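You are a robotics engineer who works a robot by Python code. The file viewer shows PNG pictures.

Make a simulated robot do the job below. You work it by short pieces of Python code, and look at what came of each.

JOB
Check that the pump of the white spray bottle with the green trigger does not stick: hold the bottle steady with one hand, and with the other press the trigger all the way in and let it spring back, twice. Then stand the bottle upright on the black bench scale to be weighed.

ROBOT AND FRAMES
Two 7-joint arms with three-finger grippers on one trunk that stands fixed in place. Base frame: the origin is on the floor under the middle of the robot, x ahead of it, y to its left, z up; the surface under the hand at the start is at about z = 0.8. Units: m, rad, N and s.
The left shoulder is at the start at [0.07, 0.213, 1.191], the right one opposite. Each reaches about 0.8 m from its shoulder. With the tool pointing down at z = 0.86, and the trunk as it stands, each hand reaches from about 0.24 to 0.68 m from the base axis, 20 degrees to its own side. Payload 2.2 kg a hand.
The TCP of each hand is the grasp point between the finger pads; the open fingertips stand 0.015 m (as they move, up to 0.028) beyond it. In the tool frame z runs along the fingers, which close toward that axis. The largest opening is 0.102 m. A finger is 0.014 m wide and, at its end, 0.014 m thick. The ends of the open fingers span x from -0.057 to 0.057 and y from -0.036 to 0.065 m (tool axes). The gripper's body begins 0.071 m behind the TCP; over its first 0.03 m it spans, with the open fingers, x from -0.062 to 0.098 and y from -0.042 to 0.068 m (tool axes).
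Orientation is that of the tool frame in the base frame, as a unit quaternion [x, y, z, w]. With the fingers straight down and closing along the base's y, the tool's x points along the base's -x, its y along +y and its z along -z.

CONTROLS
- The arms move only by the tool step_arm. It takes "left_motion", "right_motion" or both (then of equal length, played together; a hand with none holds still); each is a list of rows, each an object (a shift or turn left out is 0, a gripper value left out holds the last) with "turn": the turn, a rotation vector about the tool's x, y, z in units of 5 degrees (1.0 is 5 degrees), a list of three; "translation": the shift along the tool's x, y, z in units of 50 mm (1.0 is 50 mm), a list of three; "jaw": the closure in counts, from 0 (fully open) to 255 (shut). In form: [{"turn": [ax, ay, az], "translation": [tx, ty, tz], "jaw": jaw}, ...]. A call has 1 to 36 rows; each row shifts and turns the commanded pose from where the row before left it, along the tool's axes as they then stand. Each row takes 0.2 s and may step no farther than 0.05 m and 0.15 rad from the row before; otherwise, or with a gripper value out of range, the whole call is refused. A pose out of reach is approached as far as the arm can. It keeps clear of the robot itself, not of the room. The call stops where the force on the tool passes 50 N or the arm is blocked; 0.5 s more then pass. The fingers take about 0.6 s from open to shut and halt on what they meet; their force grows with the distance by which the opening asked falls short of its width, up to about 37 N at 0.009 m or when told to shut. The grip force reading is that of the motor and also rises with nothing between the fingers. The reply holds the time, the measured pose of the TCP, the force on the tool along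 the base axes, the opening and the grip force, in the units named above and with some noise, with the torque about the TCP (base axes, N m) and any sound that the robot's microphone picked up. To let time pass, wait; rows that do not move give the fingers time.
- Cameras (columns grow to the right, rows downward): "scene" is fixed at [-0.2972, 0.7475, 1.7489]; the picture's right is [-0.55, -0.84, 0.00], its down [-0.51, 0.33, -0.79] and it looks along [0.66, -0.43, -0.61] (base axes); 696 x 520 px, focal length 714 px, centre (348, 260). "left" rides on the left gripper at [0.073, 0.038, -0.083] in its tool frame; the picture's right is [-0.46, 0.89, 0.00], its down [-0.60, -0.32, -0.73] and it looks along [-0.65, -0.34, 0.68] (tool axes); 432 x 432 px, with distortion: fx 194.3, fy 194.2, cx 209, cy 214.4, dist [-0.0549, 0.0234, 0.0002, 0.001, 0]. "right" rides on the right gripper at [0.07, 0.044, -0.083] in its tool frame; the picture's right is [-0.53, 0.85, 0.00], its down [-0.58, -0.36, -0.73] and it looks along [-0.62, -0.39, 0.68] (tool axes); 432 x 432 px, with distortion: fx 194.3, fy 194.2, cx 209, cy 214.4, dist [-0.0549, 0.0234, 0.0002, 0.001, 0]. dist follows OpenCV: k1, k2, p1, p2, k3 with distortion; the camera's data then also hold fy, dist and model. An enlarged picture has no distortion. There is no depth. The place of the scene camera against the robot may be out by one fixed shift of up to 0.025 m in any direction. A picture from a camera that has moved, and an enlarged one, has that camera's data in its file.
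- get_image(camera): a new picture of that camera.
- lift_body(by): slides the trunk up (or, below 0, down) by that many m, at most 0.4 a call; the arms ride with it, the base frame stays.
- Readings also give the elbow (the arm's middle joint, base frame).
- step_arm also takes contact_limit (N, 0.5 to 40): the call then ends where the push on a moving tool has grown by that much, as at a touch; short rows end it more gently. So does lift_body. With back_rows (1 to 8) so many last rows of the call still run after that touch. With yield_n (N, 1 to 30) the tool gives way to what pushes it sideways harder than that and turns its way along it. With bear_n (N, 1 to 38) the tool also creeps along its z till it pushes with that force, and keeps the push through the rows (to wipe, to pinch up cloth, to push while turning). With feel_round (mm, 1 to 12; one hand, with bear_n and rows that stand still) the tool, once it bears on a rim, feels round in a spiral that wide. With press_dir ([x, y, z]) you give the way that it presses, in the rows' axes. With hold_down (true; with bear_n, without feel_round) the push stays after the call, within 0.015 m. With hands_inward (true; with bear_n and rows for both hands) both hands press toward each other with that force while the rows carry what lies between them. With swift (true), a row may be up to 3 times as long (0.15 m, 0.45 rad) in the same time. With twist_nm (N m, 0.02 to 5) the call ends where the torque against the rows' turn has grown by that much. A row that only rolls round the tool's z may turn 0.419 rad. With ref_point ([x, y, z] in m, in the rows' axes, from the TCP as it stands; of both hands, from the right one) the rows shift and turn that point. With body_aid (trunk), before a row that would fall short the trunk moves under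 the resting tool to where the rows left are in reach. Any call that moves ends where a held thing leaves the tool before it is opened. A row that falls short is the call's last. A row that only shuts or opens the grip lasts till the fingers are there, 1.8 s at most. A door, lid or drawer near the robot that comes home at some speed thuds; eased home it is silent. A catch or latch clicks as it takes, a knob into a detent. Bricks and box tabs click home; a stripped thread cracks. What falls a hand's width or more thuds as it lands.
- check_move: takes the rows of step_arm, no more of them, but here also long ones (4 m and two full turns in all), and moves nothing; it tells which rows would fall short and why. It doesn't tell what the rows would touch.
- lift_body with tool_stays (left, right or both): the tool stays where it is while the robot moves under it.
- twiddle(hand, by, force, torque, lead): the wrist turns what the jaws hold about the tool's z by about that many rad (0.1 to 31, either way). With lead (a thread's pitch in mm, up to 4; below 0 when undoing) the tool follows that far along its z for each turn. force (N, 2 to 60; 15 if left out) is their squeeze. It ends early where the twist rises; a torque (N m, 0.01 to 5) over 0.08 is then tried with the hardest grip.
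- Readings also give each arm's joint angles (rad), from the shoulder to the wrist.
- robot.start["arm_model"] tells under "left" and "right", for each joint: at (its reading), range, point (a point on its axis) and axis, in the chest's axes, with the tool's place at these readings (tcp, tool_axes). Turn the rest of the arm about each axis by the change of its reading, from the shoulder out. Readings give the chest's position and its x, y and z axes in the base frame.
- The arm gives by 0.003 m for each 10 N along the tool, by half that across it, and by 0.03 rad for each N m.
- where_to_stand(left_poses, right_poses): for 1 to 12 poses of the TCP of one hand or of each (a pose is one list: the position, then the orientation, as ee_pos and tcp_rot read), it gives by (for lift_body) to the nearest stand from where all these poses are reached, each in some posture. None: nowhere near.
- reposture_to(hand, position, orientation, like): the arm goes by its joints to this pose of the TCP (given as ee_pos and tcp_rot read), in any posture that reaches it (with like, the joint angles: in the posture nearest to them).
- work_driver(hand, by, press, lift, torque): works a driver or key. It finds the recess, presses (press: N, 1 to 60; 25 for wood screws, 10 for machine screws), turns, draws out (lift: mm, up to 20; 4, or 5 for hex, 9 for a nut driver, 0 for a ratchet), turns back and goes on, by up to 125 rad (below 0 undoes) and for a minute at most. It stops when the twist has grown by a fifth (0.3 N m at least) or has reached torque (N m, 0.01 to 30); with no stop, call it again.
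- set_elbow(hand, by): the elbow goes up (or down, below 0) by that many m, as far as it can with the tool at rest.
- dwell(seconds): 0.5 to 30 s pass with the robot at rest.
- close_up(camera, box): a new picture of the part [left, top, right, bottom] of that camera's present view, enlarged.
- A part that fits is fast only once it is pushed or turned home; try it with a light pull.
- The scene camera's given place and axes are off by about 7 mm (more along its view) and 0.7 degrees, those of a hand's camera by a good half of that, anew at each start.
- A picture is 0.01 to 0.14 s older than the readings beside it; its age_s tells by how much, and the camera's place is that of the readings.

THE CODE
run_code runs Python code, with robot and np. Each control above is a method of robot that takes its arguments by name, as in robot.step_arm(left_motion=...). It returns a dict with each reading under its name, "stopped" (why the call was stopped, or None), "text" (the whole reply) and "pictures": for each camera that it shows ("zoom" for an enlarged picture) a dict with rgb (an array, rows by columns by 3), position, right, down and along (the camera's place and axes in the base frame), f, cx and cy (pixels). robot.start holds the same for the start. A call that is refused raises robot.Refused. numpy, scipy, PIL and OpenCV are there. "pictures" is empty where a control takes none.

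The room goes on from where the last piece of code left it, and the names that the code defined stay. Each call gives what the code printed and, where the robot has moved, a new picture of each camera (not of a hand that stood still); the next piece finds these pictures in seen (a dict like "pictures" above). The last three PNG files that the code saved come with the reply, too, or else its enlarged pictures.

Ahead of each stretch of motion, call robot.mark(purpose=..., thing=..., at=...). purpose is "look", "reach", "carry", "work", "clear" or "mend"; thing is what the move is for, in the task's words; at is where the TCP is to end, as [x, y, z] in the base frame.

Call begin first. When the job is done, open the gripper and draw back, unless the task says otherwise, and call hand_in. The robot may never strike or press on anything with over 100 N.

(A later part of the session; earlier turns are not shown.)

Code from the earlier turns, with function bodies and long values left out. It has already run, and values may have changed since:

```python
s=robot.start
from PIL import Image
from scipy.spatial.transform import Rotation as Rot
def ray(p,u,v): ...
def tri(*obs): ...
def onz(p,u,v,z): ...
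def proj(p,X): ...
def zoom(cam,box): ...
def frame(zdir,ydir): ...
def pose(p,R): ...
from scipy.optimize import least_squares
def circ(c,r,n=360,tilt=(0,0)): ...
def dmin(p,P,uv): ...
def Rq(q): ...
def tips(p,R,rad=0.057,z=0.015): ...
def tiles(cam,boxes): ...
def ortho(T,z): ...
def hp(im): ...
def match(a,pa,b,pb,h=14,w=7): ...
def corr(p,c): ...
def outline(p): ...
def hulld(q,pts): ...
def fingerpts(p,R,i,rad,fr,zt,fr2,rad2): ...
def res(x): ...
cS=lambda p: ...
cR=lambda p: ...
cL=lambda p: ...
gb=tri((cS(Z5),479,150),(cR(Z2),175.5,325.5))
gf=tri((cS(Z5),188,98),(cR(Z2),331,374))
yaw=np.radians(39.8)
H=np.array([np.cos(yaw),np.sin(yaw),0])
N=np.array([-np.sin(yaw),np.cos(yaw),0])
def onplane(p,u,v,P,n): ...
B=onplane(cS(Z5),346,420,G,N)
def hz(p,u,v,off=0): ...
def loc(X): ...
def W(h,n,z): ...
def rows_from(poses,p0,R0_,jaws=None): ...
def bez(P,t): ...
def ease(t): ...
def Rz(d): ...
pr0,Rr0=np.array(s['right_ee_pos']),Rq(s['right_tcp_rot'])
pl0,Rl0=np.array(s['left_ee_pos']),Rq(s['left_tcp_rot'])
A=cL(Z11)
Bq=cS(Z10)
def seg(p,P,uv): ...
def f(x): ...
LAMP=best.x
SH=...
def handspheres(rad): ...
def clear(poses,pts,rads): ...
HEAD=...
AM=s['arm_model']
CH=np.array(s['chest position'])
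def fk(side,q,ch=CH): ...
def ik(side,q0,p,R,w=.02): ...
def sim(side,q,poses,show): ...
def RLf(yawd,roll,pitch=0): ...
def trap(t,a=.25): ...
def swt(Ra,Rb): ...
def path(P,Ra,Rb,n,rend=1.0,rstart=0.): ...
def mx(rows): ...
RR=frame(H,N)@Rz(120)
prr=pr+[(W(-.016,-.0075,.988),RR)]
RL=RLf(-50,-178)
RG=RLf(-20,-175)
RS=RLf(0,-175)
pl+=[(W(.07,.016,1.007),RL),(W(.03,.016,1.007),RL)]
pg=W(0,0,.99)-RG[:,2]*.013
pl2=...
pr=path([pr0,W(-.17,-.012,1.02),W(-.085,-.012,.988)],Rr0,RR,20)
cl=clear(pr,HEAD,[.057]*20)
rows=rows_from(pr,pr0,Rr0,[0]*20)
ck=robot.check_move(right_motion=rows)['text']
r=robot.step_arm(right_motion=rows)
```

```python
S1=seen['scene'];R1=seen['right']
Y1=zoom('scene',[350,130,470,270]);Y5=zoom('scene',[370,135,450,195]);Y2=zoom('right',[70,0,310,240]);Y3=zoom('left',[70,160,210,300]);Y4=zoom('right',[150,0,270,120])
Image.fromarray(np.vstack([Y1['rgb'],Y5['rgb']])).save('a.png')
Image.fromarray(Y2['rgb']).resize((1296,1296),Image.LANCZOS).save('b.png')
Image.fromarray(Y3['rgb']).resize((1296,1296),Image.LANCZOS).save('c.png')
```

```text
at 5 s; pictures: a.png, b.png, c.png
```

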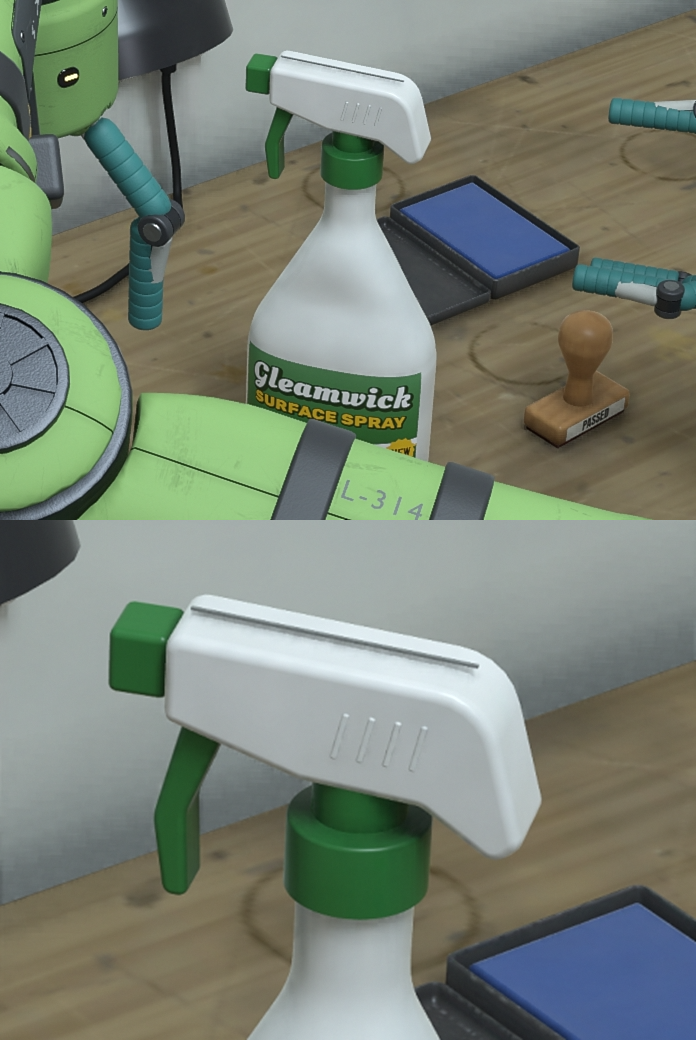

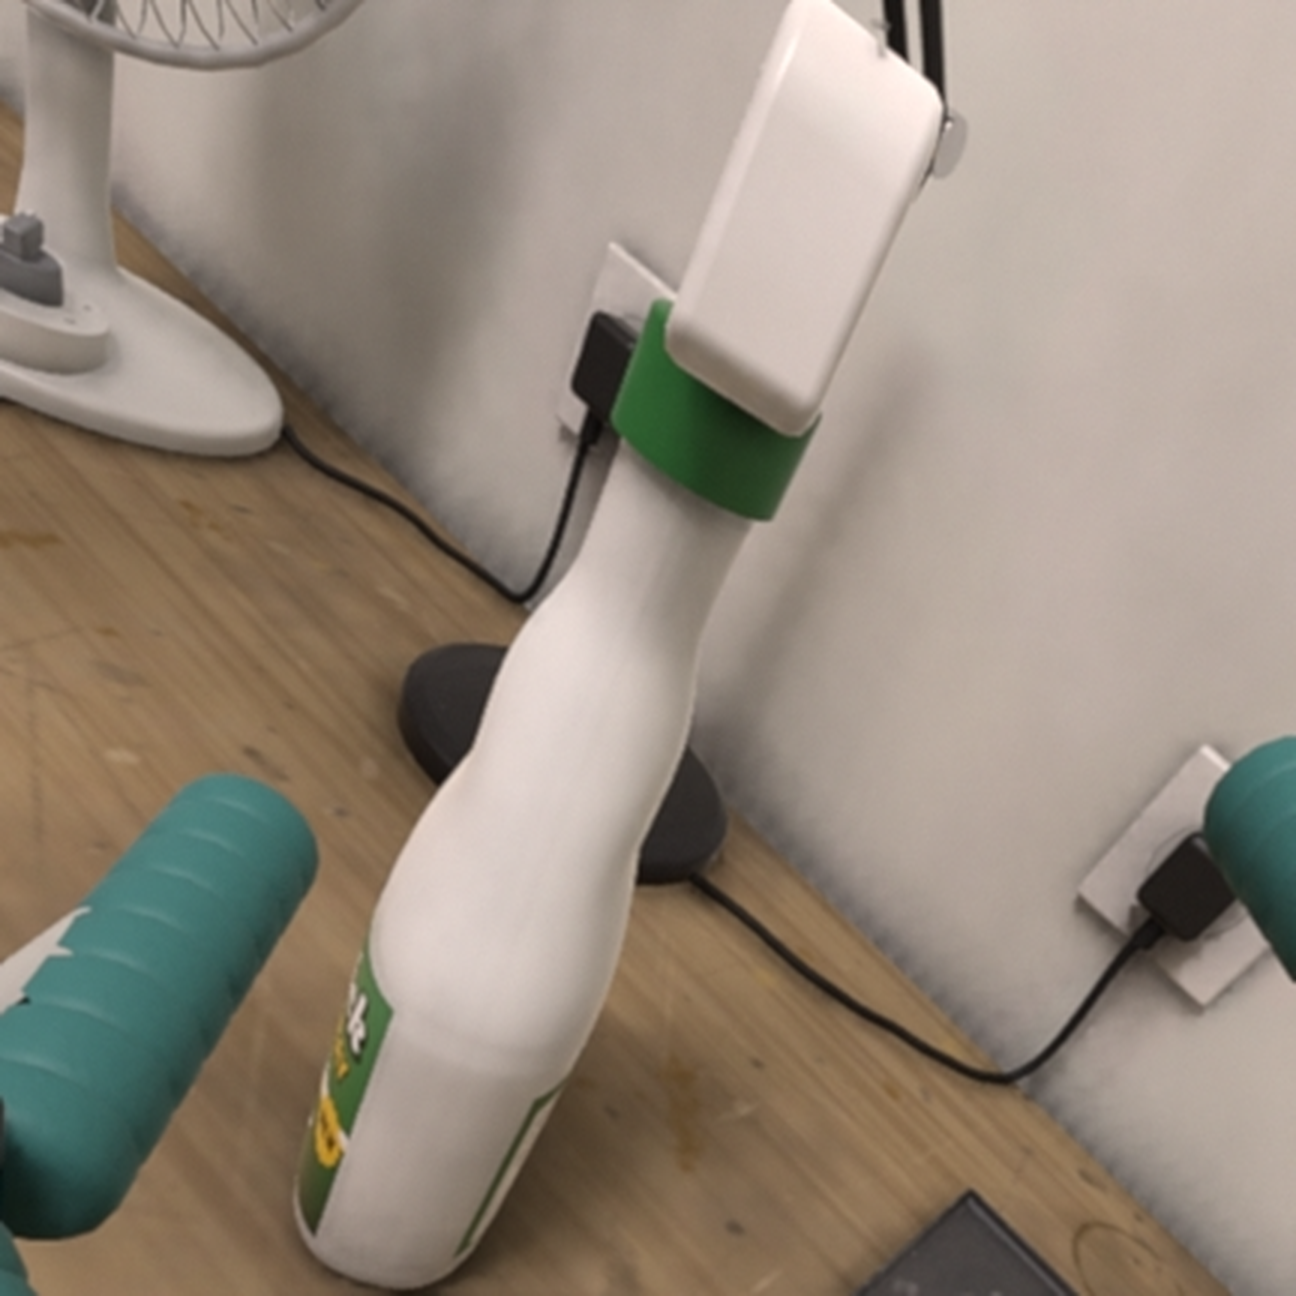

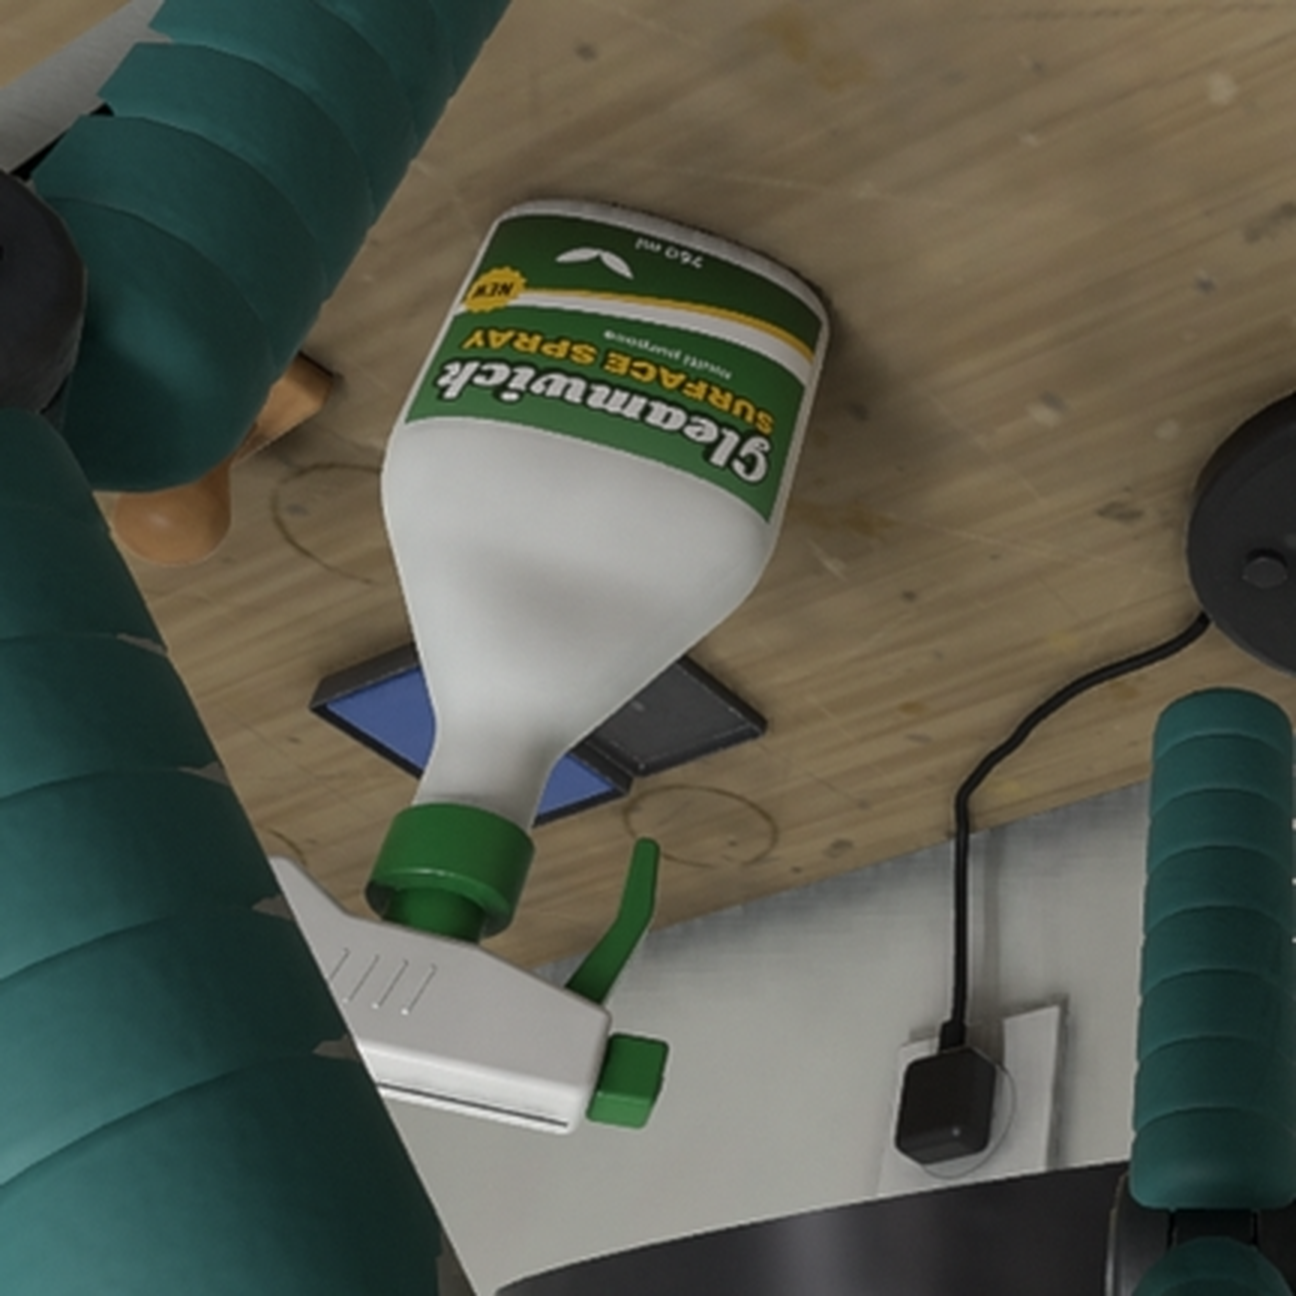

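```python
old=dict(gf=loc(gf[0]),gb=loc(gb[0]),tip=np.array([0.0417,0.0041,0.9975]),labR=np.array([-0.0481,0.0158,0.8967]),labL=np.array([0.0499,0.0146,0.8952]),rib=np.array([0.0021,0.0122,1.0551]));print(old)
a1,a5,a2,a3=cS(Y1),cS(Y5),cR(Y2),cL(Y3)
new=dict(gf=tri((a5,192,88),(a3,568/3,1123/3)),gb=tri((a5,478,145),(a2,883/3,54/3)),tip=tri((a5,174,371),(a3,648/3,842/3)),labR=tri((a1,421,374),(a3,404/3,421/3),(a2,392/3,1010/3)),labL=tri((a1,251,345),(a3,769/3,521/3)),rib=tri((a5,346,194),(a3,405/3,1012/3)))
for k in new:print(k,new[k],loc(new[k][0])-old[k])
def f(x):
    c,s_=np.cos(x[2]),np.sin(x[2]);return np.concatenate([x[:2]+np.array([[c,-s_],[s_,c]])@old[k][:2]-new[k][0][:2] for k in new])
rr=least_squares(f,[.62,0,.7]);print(rr.x,np.degrees(rr.x[2]),rr.fun)
def setB(x,y,a):
    global B,H,N,yaw,HEAD
    yaw=a;B=np.array([x,y,0]);H=np.array([np.cos(a),np.sin(a),0]);N=np.array([-np.sin(a),np.cos(a),0])
    HEAD=np.array([W(h,n,z) for h in np.linspace(-.04,.058,15) for n in (-.012,.012) for z in np.linspace(1.025 if h<0 else 1.045,1.068,6)]+[W(a*np.cos(t),b*np.sin(t),z) for t in np.linspace(0,6.28,30) for a,b,z in ((.054,.03,.85),(.054,.03,.88),(.054,.03,.91),(.04,.025,.935),(.025,.019,.96),(.014,.014,.98),(.0165,.0165,1.005))]+[W(.045,n,z) for n in (-.007,.007) for z in np.linspace(.998,1.04,8)])
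setB(*rr.x)
print('thickness profile')
for u,v in [(612,424),(772,518),(655,303),(822,417),(620,440),(752,524),(580,560),(710,615),(540,610),(698,660),(505,660),(693,715),(472,755),(660,805),(440,790),(638,870),(400,860),(620,960),(372,930),(590,1040),(296,1210),(480,1245)]:
    print((u,v),loc(onplane(a2,u/3,v/3,B,H)))
print('side profile')
for u,v in [(533,830),(545,780),(560,755),(620,703),(700,640),(760,575),(415,802),(432,750),(436,720),(420,660),(400,575),(383,500),(534,850),(393,825),(516,915),(366,890)]:print((u,v),hz(a3,u/3,v/3))
for u,v in [(639,843),(657,845),(620,915),(648,920),(567,986),(600,1002)]:print('trig',hz(a3,u/3,v/3,.006))
```

```text
{'gf': array([0.0414, 0.0005, 1.069 ]), 'gb': array([-0.0242, -0.0005,  1.0651]), 'tip': array([0.0417, 0.0041, 0.9975]), 'labR': array([-0.0481,  0.0158,  0.8967]), 'labL': array([0.0499, 0.0146, 0.8952]), 'rib': array([0.0021, 0.0122, 1.0551])}
gf (array([ 0.696 , -0.0015,  1.0673]), [0.0002, 0.0002]) [ 0.0561  0.0092 -0.0016]
gb (array([ 0.6432, -0.0413,  1.0646]), [0.0001, 0.0001]) [ 0.0556  0.0135 -0.0005]
tip (array([0.6924, 0.0035, 0.9975]), [0.0003, 0.0003]) [ 0.0562  0.0119 -0.    ]
labR (array([ 0.614 , -0.0417,  0.8978]), [0.0014, 0.0006, 0.002]) [0.0568 0.0156 0.0011]
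labL (array([0.6971, 0.0116, 0.8886]), [0.0003, 0.0003]) [ 0.0567  0.0046 -0.0066]
rib (array([ 0.6571, -0.0159,  1.0542]), [0.0002, 0.0002]) [ 0.0563  0.0113 -0.0009]
[ 0.6626 -0.0266  0.6172] 35.36347343537632 [ 0.     -0.0007 -0.0001  0.0003  0.0019 -0.0027  0.0003  0.0001 -0.0022
  0.0026  0.0001  0.0005]
thickness profile
(612, 424) [-0.      0.0172  1.0061]
(772, 518) [-0.     -0.0146  1.0072]
(655, 303) [-0.      0.0172  1.0247]
(822, 417) [ 0.     -0.0149  1.0248]
(620, 440) [0.     0.015  1.0046]
(752, 524) [-0.     -0.0118  1.0045]
(580, 560) [-0.      0.0144  0.9832]
(710, 615) [ 0.     -0.0119  0.9867]
(540, 610) [-0.      0.0182  0.9709]
(698, 660) [ 0.     -0.0135  0.978 ]
(505, 660) [-0.      0.0214  0.9583]
(693, 715) [ 0.     -0.0174  0.9676]
(472, 755) [0.     0.0215 0.9356]
(660, 805) [-0.     -0.0196  0.9459]
(440, 790) [0.     0.0255 0.9241]
(638, 870) [ 0.     -0.0217  0.9286]
(400, 860) [0.     0.0291 0.902 ]
(620, 960) [-0.     -0.0278  0.9031]
(372, 930) [0.     0.0305 0.8789]
(590, 1040) [-0.     -0.0308  0.875 ]
(296, 1210) [0.     0.0275 0.7573]
(480, 1245) [-0.     -0.031   0.7737]
side profile
(533, 830) [0.0153 0.9977]
(545, 780) [0.0142 0.9833]
(560, 755) [0.0158 0.9752]
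(620, 703) [0.026  0.9553]
(700, 640) [0.0413 0.9285]
(760, 575) [0.0527 0.9002]
(415, 802) [-0.0123  0.9976]
(432, 750) [-0.0131  0.9826]
(436, 720) [-0.0147  0.9741]
(420, 660) [-0.0235  0.9581]
(400, 575) [-0.0358  0.9344]
(383, 500) [-0.0472  0.9122]
(534, 850) [0.017  1.0029]
(393, 825) [-0.015   1.0049]
(516, 915) [0.0177 1.0206]
(366, 890) [-0.0153  1.0225]
trig [0.0399 0.9979]
trig [0.0442 0.9973]
trig [0.0402 1.018 ]
trig [0.0468 1.0177]
trig [0.0331 1.0383]
trig [0.0411 1.0405]
at 5 s; pictures: none, as the robot has not moved
```

```python
setB(0.6627,-0.0250,np.radians(36.5))
def cur(r,side): return np.array(r[side+'_ee_pos']),Rq(r[side+'_tcp_rot'])
def brief(r):
    print('stopped',r['stopped'],'t',r['t'],[l for l in r['text'].split('\n') if 'sound' in l or 'heard' in l])
    for sd in ('left','right'):
        F=np.array(r[sd+'_contact_force']);print(sd,'loc',loc(np.array(r[sd+'_ee_pos'])),'F(h,n,z)',np.array([F@H,F@N,F[2]]).round(1),'M',r[sd+'_moment'],'gap',r[sd+'_finger_gap'],'grip',r[sd+'_grip_force'],r[sd+'_joint angles'])
RR=frame(H,N)@Rz(118);p0,Rc=cur(r,'right');PRG=W(-.017,-.009,.990)
pr=path([p0,W(-.085,-.011,.99),PRG],Rc,RR,9,rend=.7)
cl=clear(pr,HEAD,[.057]*9);print(cl.round(3),clear(pr,SH,[.057]*9).round(3));rows=rows_from(pr,p0,Rc,[0]*9)
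ck=robot.check_move(right_motion=rows)['text'];print(ck);assert ck.startswith('every')
robot.mark(purpose='reach',thing='white spray bottle',at=PRG.tolist())
r=robot.step_arm(right_motion=rows);brief(r)
Y5b=zoom('scene',[370,135,450,195]);Y3b=zoom('left',[70,160,210,300])
```

```text
[0.075 0.066 0.051 0.036 0.023 0.017 0.01  0.008 0.008] [0.217 0.208 0.195 0.182 0.17  0.159 0.149 0.142 0.14 ]
every row is in reach
stopped None t 6.7 []
left loc [0.0493 0.3377 1.1483] F(h,n,z) [0.4 0.7 0. ] M [-0.03, -0.01, -0.02] gap 0.1001 grip 0.1 [1.768, 0.82, -1.29, 1.473, -1.47, 2.004, -2.445]
right loc [-0.0169 -0.0107  0.9898] F(h,n,z) [ 0.3 -0.1  0.5] M [-0.03, -0.01, -0.01] gap 0.0996 grip 0.0 [0.607, 0.431, -0.74, 1.515, -2.44, 0.147, -1.084]
at 7 s; pictures: scene, right, 078_zoom.png, 079_zoom.png
```

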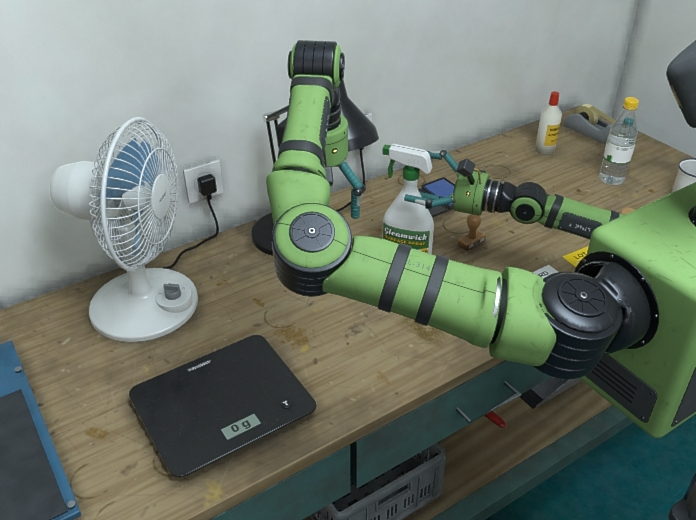

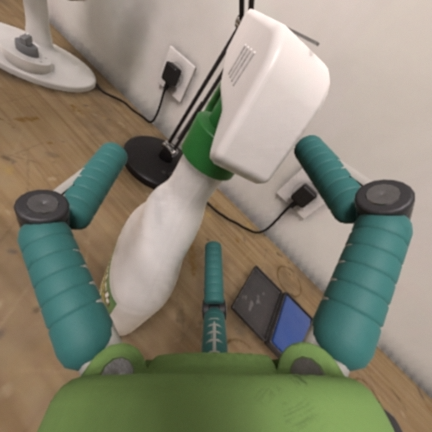

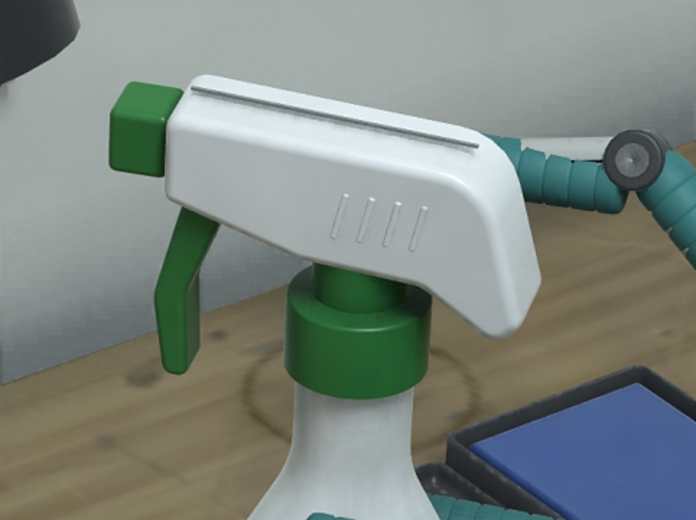

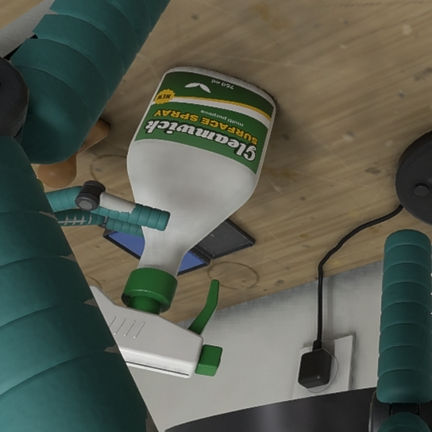

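```python
p=cR(seen['right'])
print([loc(onplane(p,u,v,B,H)) for u,v in [(181,158),(213,189),(172,175),(206,207)]])
p0,Rc=cur(r,'right');tgt=p0+N*.0015
jaws=[40,85,115,130,145,170,255,255]
poses=[(p0+(tgt-p0)*min(1,(i+1)/2),Rc) for i in range(len(jaws))]
robot.mark(purpose='reach',thing='white spray bottle',at=tgt.tolist())
r=robot.step_arm(right_motion=rows_from(poses,p0,Rc,jaws));brief(r)
Y5b=zoom('scene',[370,135,460,210]);Y3b=zoom('left',[70,160,210,300])
Image.fromarray(Y5b['rgb']).save('a.png');Image.fromarray(Y3b['rgb']).resize((1296,1296),Image.LANCZOS).save('b.png')
```

```text
[array([0.    , 0.0152, 1.001 ]), array([ 0.    , -0.0112,  0.991 ]), array([0.    , 0.0151, 0.9881]), array([-0.    , -0.0152,  0.9751])]
stopped None t 9.7 []
left loc [0.0492 0.3379 1.1483] F(h,n,z) [ 0.4 -0.   0.9] M [0.0, -0.01, 0.0] gap 0.1001 grip 0.0 [1.766, 0.82, -1.29, 1.473, -1.468, 2.004, -2.445]
right loc [-0.0174 -0.0094  0.9916] F(h,n,z) [-1.5  1.7  0.7] M [0.31, 0.1, 0.08] gap 0.0436 grip 33.7 [0.602, 0.424, -0.731, 1.518, -2.442, 0.155, -1.082]
at 10 s; pictures: scene, right, a.png, b.png
```

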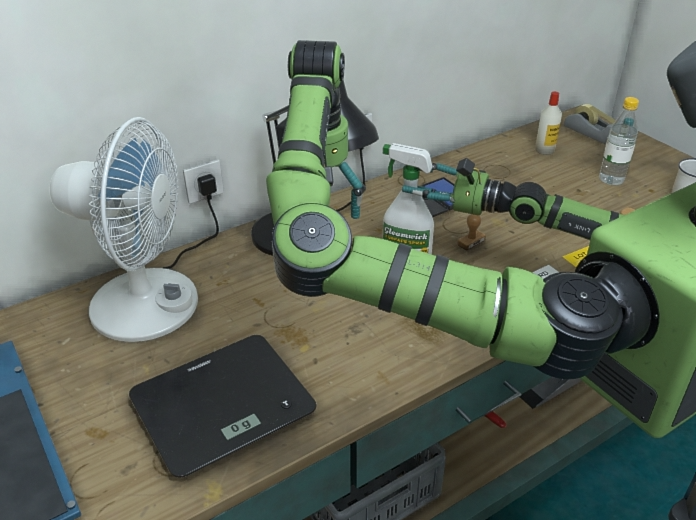

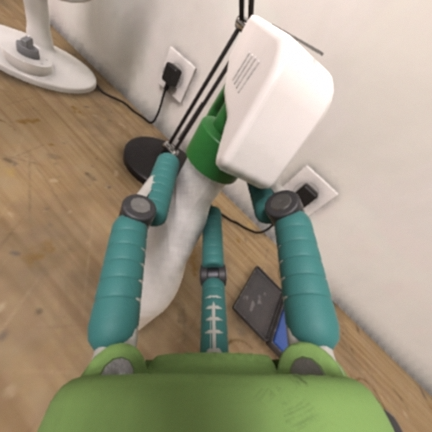

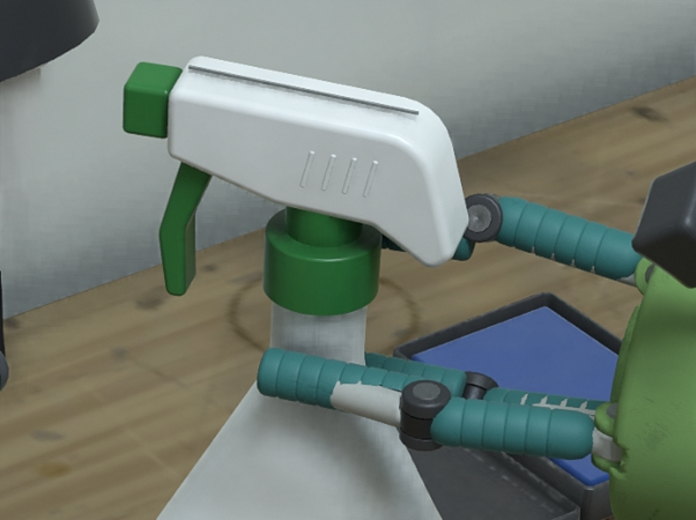

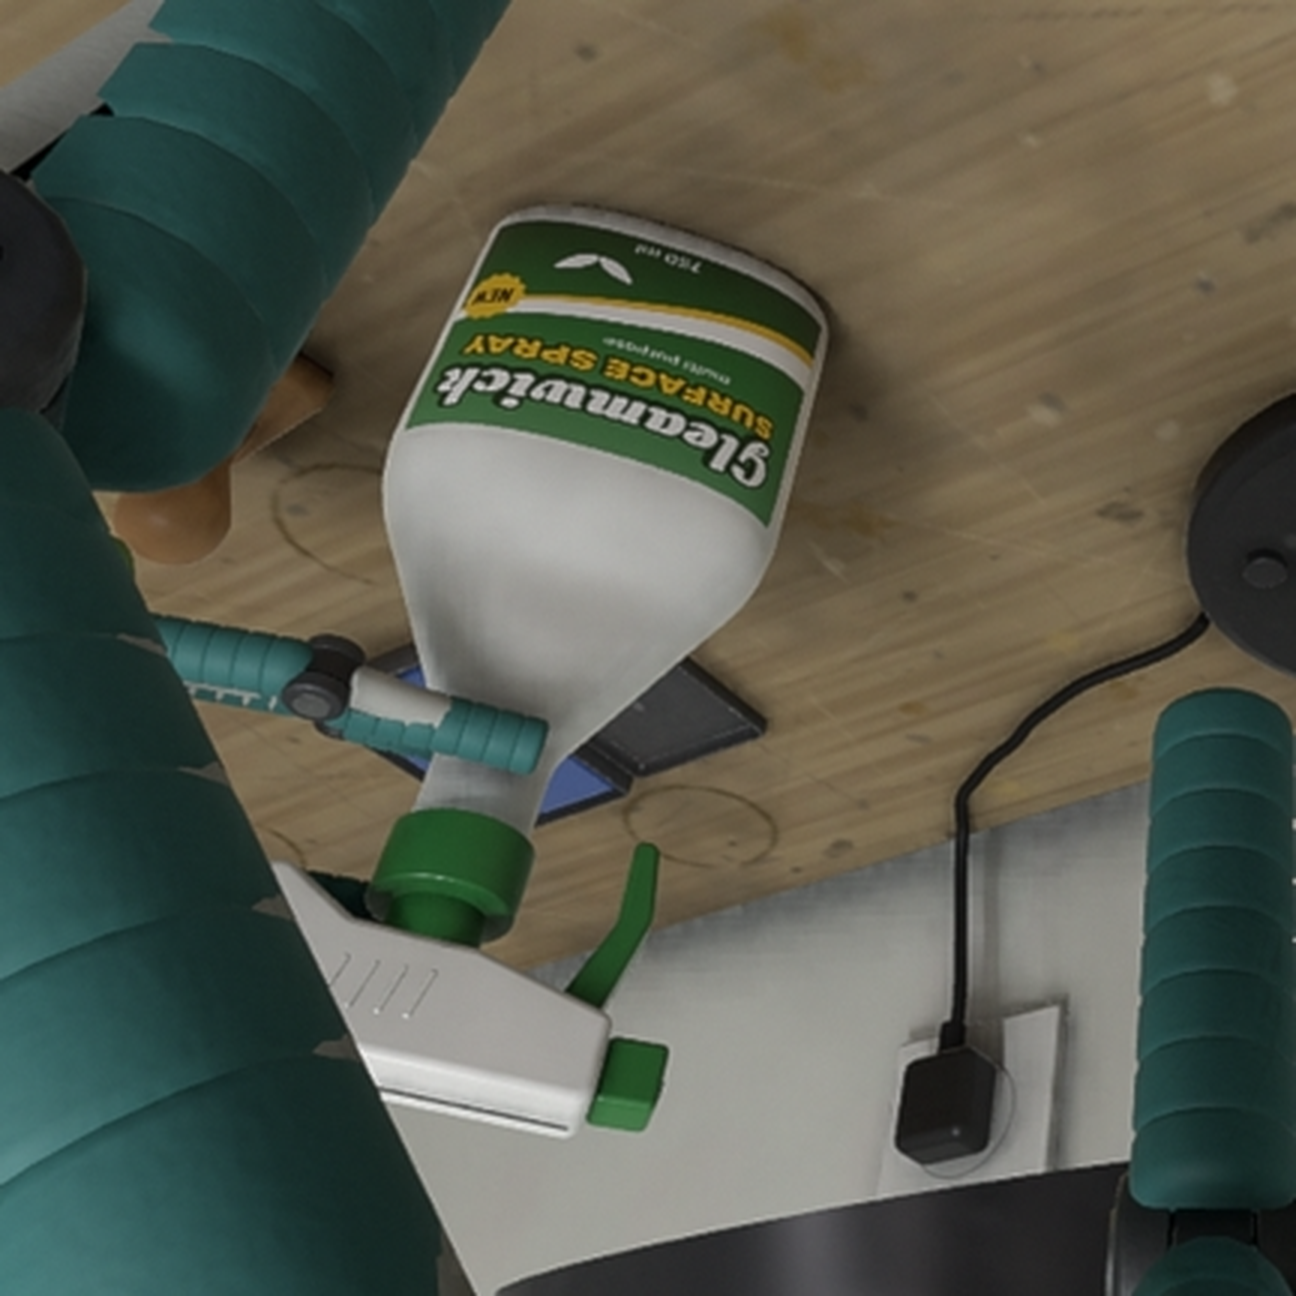

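```python
a5,a3=cS(Y5b),cL(Y3b)
for k,o in dict(gf=((a5,189,68),(a3,568/3,1127/3)),tip=((a5,176,292),(a3,648/3,846/3)),rib=((a5,312,151),(a3,407/3,1016/3)),ftip=((a5,262,371),(a3,541/3,745/3))).items():
    x,e=tri(*o);print(k,loc(x),e)
pl0,Rl0=cur(r,'left');ql=np.array(r['left_joint angles'])
S_=handspheres(.029);pR,RRc=cur(r,'right');RH=S_[:,:3]@RRc.T+pR;RHr=S_[:,3]
def hh(poses,rads):
    out=[]
    for (p,R),rad in zip(poses,rads):
        S=handspheres(rad);C=S[:,:3]@R.T+p;out.append((np.linalg.norm(C[:,None]-RH[None],axis=2)-S[:,3:4]-RHr[None]).min())
    return np.array(out)
for roll in (-178,-120):
  for ctl in ([0.5,0.19,1.01],[0.52,0.16,0.99]):
    RL=RLf(-53.5,roll)
    pl=path([pl0,ctl,W(.074,.06,1.006)],Rl0,RL,25)+[(W(.07,.014,1.006),RL),(W(.035,.014,1.006),RL)]
    rads=np.r_[np.linspace(.057,.008,15),[.008]*12]
    print(roll,ctl,mx(rows_from(pl[:25],pl0,Rl0)));print(' lamp',clear(pl,SH,rads).round(3));print(' bottle',clear(pl,HEAD,rads).round(3)[-8:],' hand',hh(pl,rads).round(3)[-8:])
    print(robot.check_move(left_motion=rows_from(pl,pl0,Rl0,[250]*27))['text']);sim('left',ql,pl,(12,24,26))
```

```text
gf [ 0.041  -0.0019  1.0677] [0.0003, 0.0003]
tip [0.0413 0.0019 0.9968] [0.0001, 0.0001]
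rib [0.0015 0.0082 1.054 ] [0.0001, 0.0001]
ftip [0.0099 0.0192 0.9868] [0.0001, 0.0001]
-178 [0.5, 0.19, 1.01] (np.float64(0.0206), np.float64(0.143))
 lamp [0.074 0.076 0.077 0.078 0.078 0.078 0.078 0.078 0.079 0.079 0.074 0.069
 0.065 0.061 0.058 0.057 0.057 0.06  0.064 0.056 0.05  0.046 0.045 0.044
 0.044 0.033 0.05 ]
 bottle [ 0.069  0.054  0.043  0.036  0.032  0.031  0.009 -0.002]  hand [0.065 0.058 0.054 0.052 0.052 0.052 0.038 0.011]
every row is in reach
  12 [ 1.26  1.07 -1.2   1.84 -1.5   0.9  -1.31] [0.234 0.466 1.151]
  24 [ 0.82  0.42 -0.72  1.11 -0.89  0.57 -1.52] [0.292 0.32  1.013]
  26 [ 0.84  0.33 -0.8   1.13 -0.93  0.44 -1.47] [0.3   0.294 1.011]
-178 [0.52, 0.16, 0.99] (np.float64(0.0186), np.float64(0.143))
 lamp [0.074 0.075 0.074 0.073 0.071 0.069 0.067 0.068 0.07  0.065 0.061 0.058
 0.055 0.054 0.055 0.056 0.059 0.062 0.066 0.057 0.051 0.047 0.045 0.044
 0.044 0.033 0.05 ]
 bottle [ 0.062  0.05   0.041  0.035  0.032  0.031  0.009 -0.002]  hand [0.059 0.054 0.052 0.052 0.052 0.052 0.038 0.011]
every row is in reach
  12 [ 1.24  1.01 -1.2   1.8  -1.55  0.89 -1.29] [0.247 0.455 1.143]
  24 [ 0.81  0.41 -0.69  1.11 -0.92  0.58 -1.5 ] [0.291 0.317 1.011]
  26 [ 0.83  0.33 -0.78  1.13 -0.97  0.45 -1.46] [0.299 0.292 1.009]
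-120 [0.5, 0.19, 1.01] (np.float64(0.0206), np.float64(0.104))
 lamp [0.074 0.076 0.077 0.077 0.076 0.075 0.073 0.073 0.073 0.074 0.074 0.069
 0.065 0.061 0.058 0.057 0.057 0.06  0.064 0.069 0.073 0.077 0.081 0.081
 0.081 0.062 0.072]
 bottle [ 0.068  0.054  0.044  0.038  0.034  0.033  0.013 -0.005]  hand [0.068 0.06  0.056 0.055 0.055 0.055 0.042 0.012]
every row is in reach
  12 [ 1.25  1.07 -1.18  1.84 -1.5   0.9  -1.85] [0.234 0.465 1.149]
  24 [ 0.8   0.4  -0.67  1.11 -0.95  0.59 -2.5 ] [0.29  0.316 1.009]
  26 [ 0.82  0.32 -0.76  1.13 -1.    0.46 -2.46] [0.299 0.29  1.007]
-120 [0.52, 0.16, 0.99] (np.float64(0.0186), np.float64(0.104))
 lamp [0.074 0.075 0.074 0.072 0.069 0.066 0.064 0.063 0.064 0.065 0.061 0.058
 0.055 0.054 0.055 0.056 0.059 0.062 0.067 0.071 0.075 0.079 0.081 0.081
 0.081 0.062 0.072]
 bottle [ 0.061  0.05   0.042  0.037  0.034  0.033  0.013 -0.005]  hand [0.062 0.057 0.055 0.054 0.055 0.055 0.042 0.012]
every row is in reach
  12 [ 1.23  1.01 -1.18  1.8  -1.55  0.89 -1.82] [0.247 0.455 1.141]
  24 [ 0.79  0.39 -0.65  1.11 -0.97  0.6  -2.49] [0.29  0.314 1.008]
  26 [ 0.81  0.31 -0.74  1.13 -1.02  0.47 -2.44] [0.298 0.288 1.006]
at 10 s; pictures: scene
```

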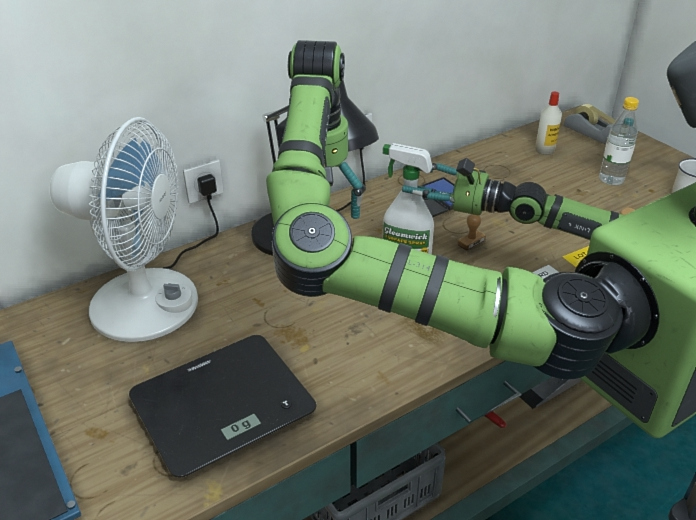

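```python
RL=RLf(-53.5,-178)
pl=path([pl0,[0.5,0.19,1.01],W(.074,.055,1.006)],Rl0,RL,25)
rows=rows_from(pl,pl0,Rl0,np.minimum(255,np.arange(1,26)*17))
ck=robot.check_move(left_motion=rows)['text'];print(ck,mx(rows));assert ck.startswith('every')
robot.mark(purpose='reach',thing='green trigger',at=pl[-1][0].tolist())
r=robot.step_arm(left_motion=rows);brief(r)
U1=zoom('scene',[300,90,480,225]);U2=zoom('left',[60,0,360,300])
Image.fromarray(U1['rgb']).save('a.png');Image.fromarray(U2['rgb']).resize((864,864),Image.LANCZOS).save('b.png')
```

```text
every row is in reach (np.float64(0.021), np.float64(0.143))
stopped None t 15.3 []
left loc [0.0737 0.0548 1.0059] F(h,n,z) [-1.   0.4  0.3] M [-0.01, 0.01, 0.0] gap 0.0 grip 36.9 [0.855, 0.429, -0.791, 1.084, -0.789, 0.552, -1.569]
right loc [-0.0174 -0.0096  0.9916] F(h,n,z) [0.5 0.6 0.4] M [0.19, 0.22, 0.01] gap 0.0436 grip 33.8 [0.602, 0.424, -0.73, 1.52, -2.443, 0.161, -1.082]
at 15 s; pictures: scene, left, a.png, b.png
```

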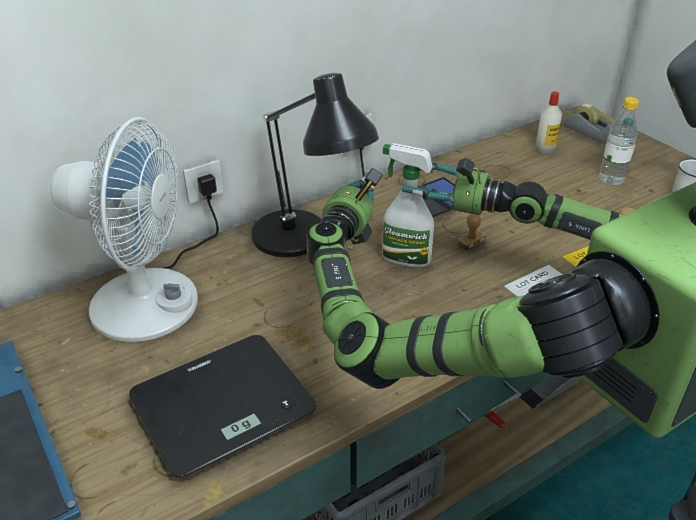

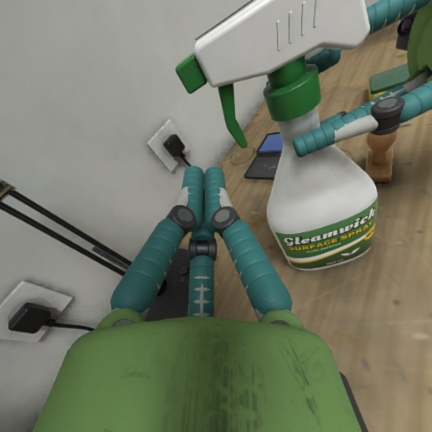

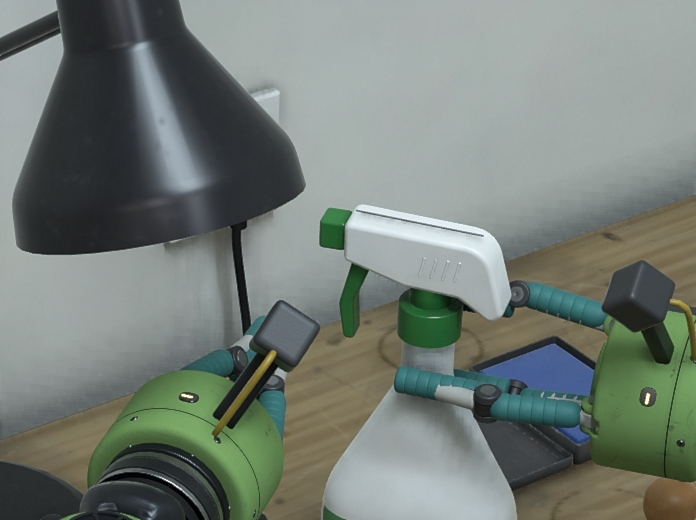

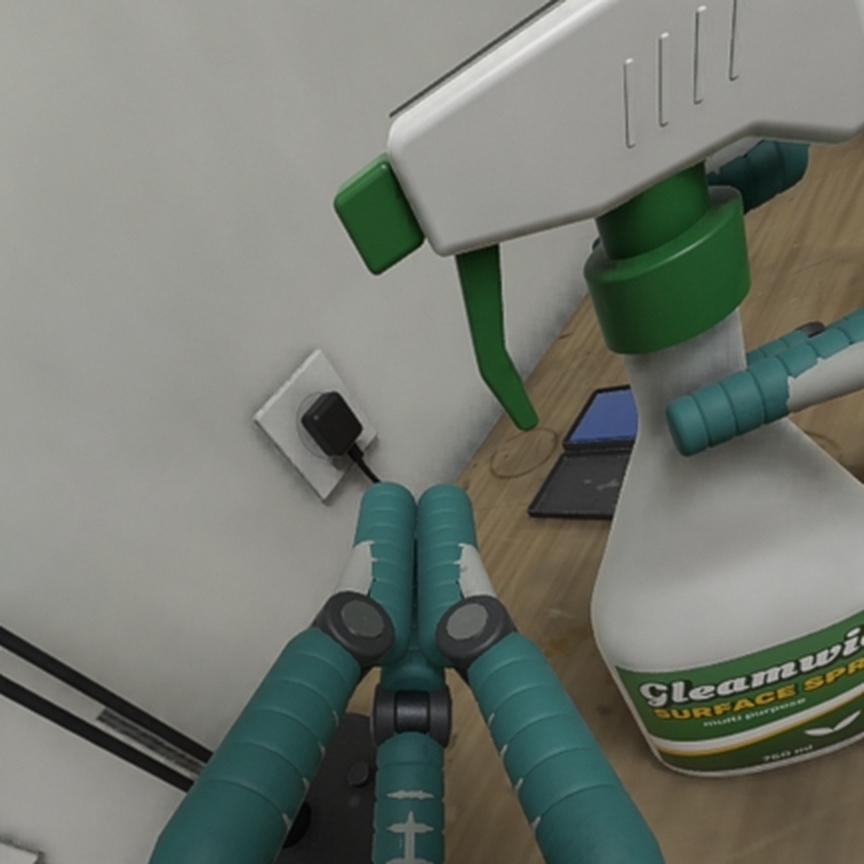

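```python
u1,u2=cS(U1),cL(U2)
for k,o in dict(tip=((u1,348,335),(u2,529/2,427/2)),gf=((u1,356,210),(u2,391/2,116/2)),rib=((u1,424,257),(u2,629/2,61/2)),ftip=((u1,397,380),(u2,676/2,432/2))).items():
    x,e=tri(*o);print(k,loc(x),e)
pL,RLc=cur(r,'left')
for zt in (.02,.024,.028):print(zt,(proj(u2,tips(pL,RLc,.0075,zt))*2).round(0).tolist(), (proj(u2,fingerpts(pL,RLc,0,.0075,.0068,zt,.0068,.0075))*2).min(0))
obs=[(A,(45,234)),(A,(100,216)),(A,(180,200)),(A,(260,187.5)),(A,(340,179.5)),(A,(359,181)),(Bq,(457,393)),(Bq,(445,410)),(Bq,(408,431)),(Bq,(345,454)),(Bq,(282,471)),(u1,(16,238)),(u1,(35,252)),(u1,(90,254)),(u1,(150,246))]
def f(x):
    P=circ(x[:3],x[3],400,x[4:6]);q=proj(A,P)
    return [seg(p,P,np.array(uv)) for p,uv in obs]+[q[:,0].min()-45,q[:,0].max()-359.5,proj(u1,P)[:,0].min()-15.5]
b_=least_squares(f,LAMP);print(b_.x,b_.fun.round(1))
for uv in [(481,373),(505,348),(520,428),(537,422),(456,256),(498,245)]:print(hz(u2,uv[0]/2,uv[1]/2,.004))
```

```text
tip [0.0401 0.0076 1.0012] [0.0006, 0.0006]
gf [0.0396 0.0028 1.0708] [0.0002, 0.0002]
rib [0.0006 0.0129 1.0571] [0.0005, 0.0005]
ftip [0.0088 0.0208 0.9889] [0.0011, 0.0011]
0.02 [[439.0, 519.0], [411.0, 554.0], [385.0, 517.0]] [408.3196 498.5621]
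0.024 [[439.0, 510.0], [411.0, 544.0], [386.0, 508.0]] [408.6864 488.8756]
0.028 [[438.0, 500.0], [412.0, 535.0], [387.0, 498.0]] [409.0356 479.5874]
[0.6593 0.1385 1.1267 0.0678 0.0038 0.3518] [ 0.   0.6  0.3  0.1  0.1  0.5  0.3  0.1  0.2  0.   0.1  0.   1.2  0.7
  0.9 -0.5 -0.5 -0.7]
[0.0456 1.0195]
[0.0379 1.022 ]
[0.0427 1.0008]
[0.0381 1.0001]
[0.0395 1.045 ]
[0.0307 1.0423]
at 15 s; pictures: none, as the robot has not moved
```

```python
PP=W(.066,.014,1.008)
pl=path([pL,W(.073,.018,1.008),PP],RLc,RL,5)
robot.mark(purpose='reach',thing='green trigger',at=PP.tolist())
r=robot.step_arm(left_motion=rows_from(pl,pL,RLc));brief(r)
V0=zoom('left',[110,60,330,280]);VS0=zoom('scene',[360,130,460,210])
def push(d,n,**k):
    p,R=cur(r,'left');return robot.step_arm(left_motion=rows_from([(p-H*d*(i+1)/n,R) for i in range(n)],p,R),**k)
assert np.linalg.norm(r['left_contact_force'])<3
robot.mark(purpose='work',thing='green trigger',at=W(.036,.014,1.008).tolist())
r=push(.021,5,contact_limit=22);brief(r)
V1=zoom('left',[110,60,330,280]);VS1=zoom('scene',[360,130,460,210])
def show(*ps,name='a.png',k=1):
    im=Image.fromarray(np.hstack([p['rgb'] for p in ps]));im.resize((int(im.width*k),int(im.height*k)),Image.LANCZOS).save(name)
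show(V0,V1,k=2);show(VS0,VS1,name='b.png')
```

```text
stopped None t 16.7 []
left loc [0.065  0.0135 1.0064] F(h,n,z) [-0.1  0.3 -0.4] M [-0.02, -0.02, 0.03] gap 0.0 grip 36.7 [0.913, 0.305, -0.799, 0.951, -0.803, 0.538, -1.599]
right loc [-0.0174 -0.0096  0.9916] F(h,n,z) [ 0.4  0.4 -0.1] M [0.16, 0.14, -0.03] gap 0.0436 grip 33.1 [0.602, 0.424, -0.73, 1.52, -2.443, 0.161, -1.082]
stopped None t 18.2 ['heard: click']
left loc [0.0492 0.0157 1.0059] F(h,n,z) [ 7.4 -1.8 -1.8] M [0.01, -0.01, 0.13] gap 0.0 grip 37.4 [0.878, 0.346, -0.84, 1.079, -0.827, 0.442, -1.538]
right loc [-0.0193 -0.0086  0.9916] F(h,n,z) [-6.8  1.9  1.1] M [0.22, -0.04, 0.11] gap 0.0436 grip 33.7 [0.6, 0.433, -0.738, 1.524, -2.438, 0.145, -1.086]
at 18 s; pictures: scene, left, a.png, b.png
```

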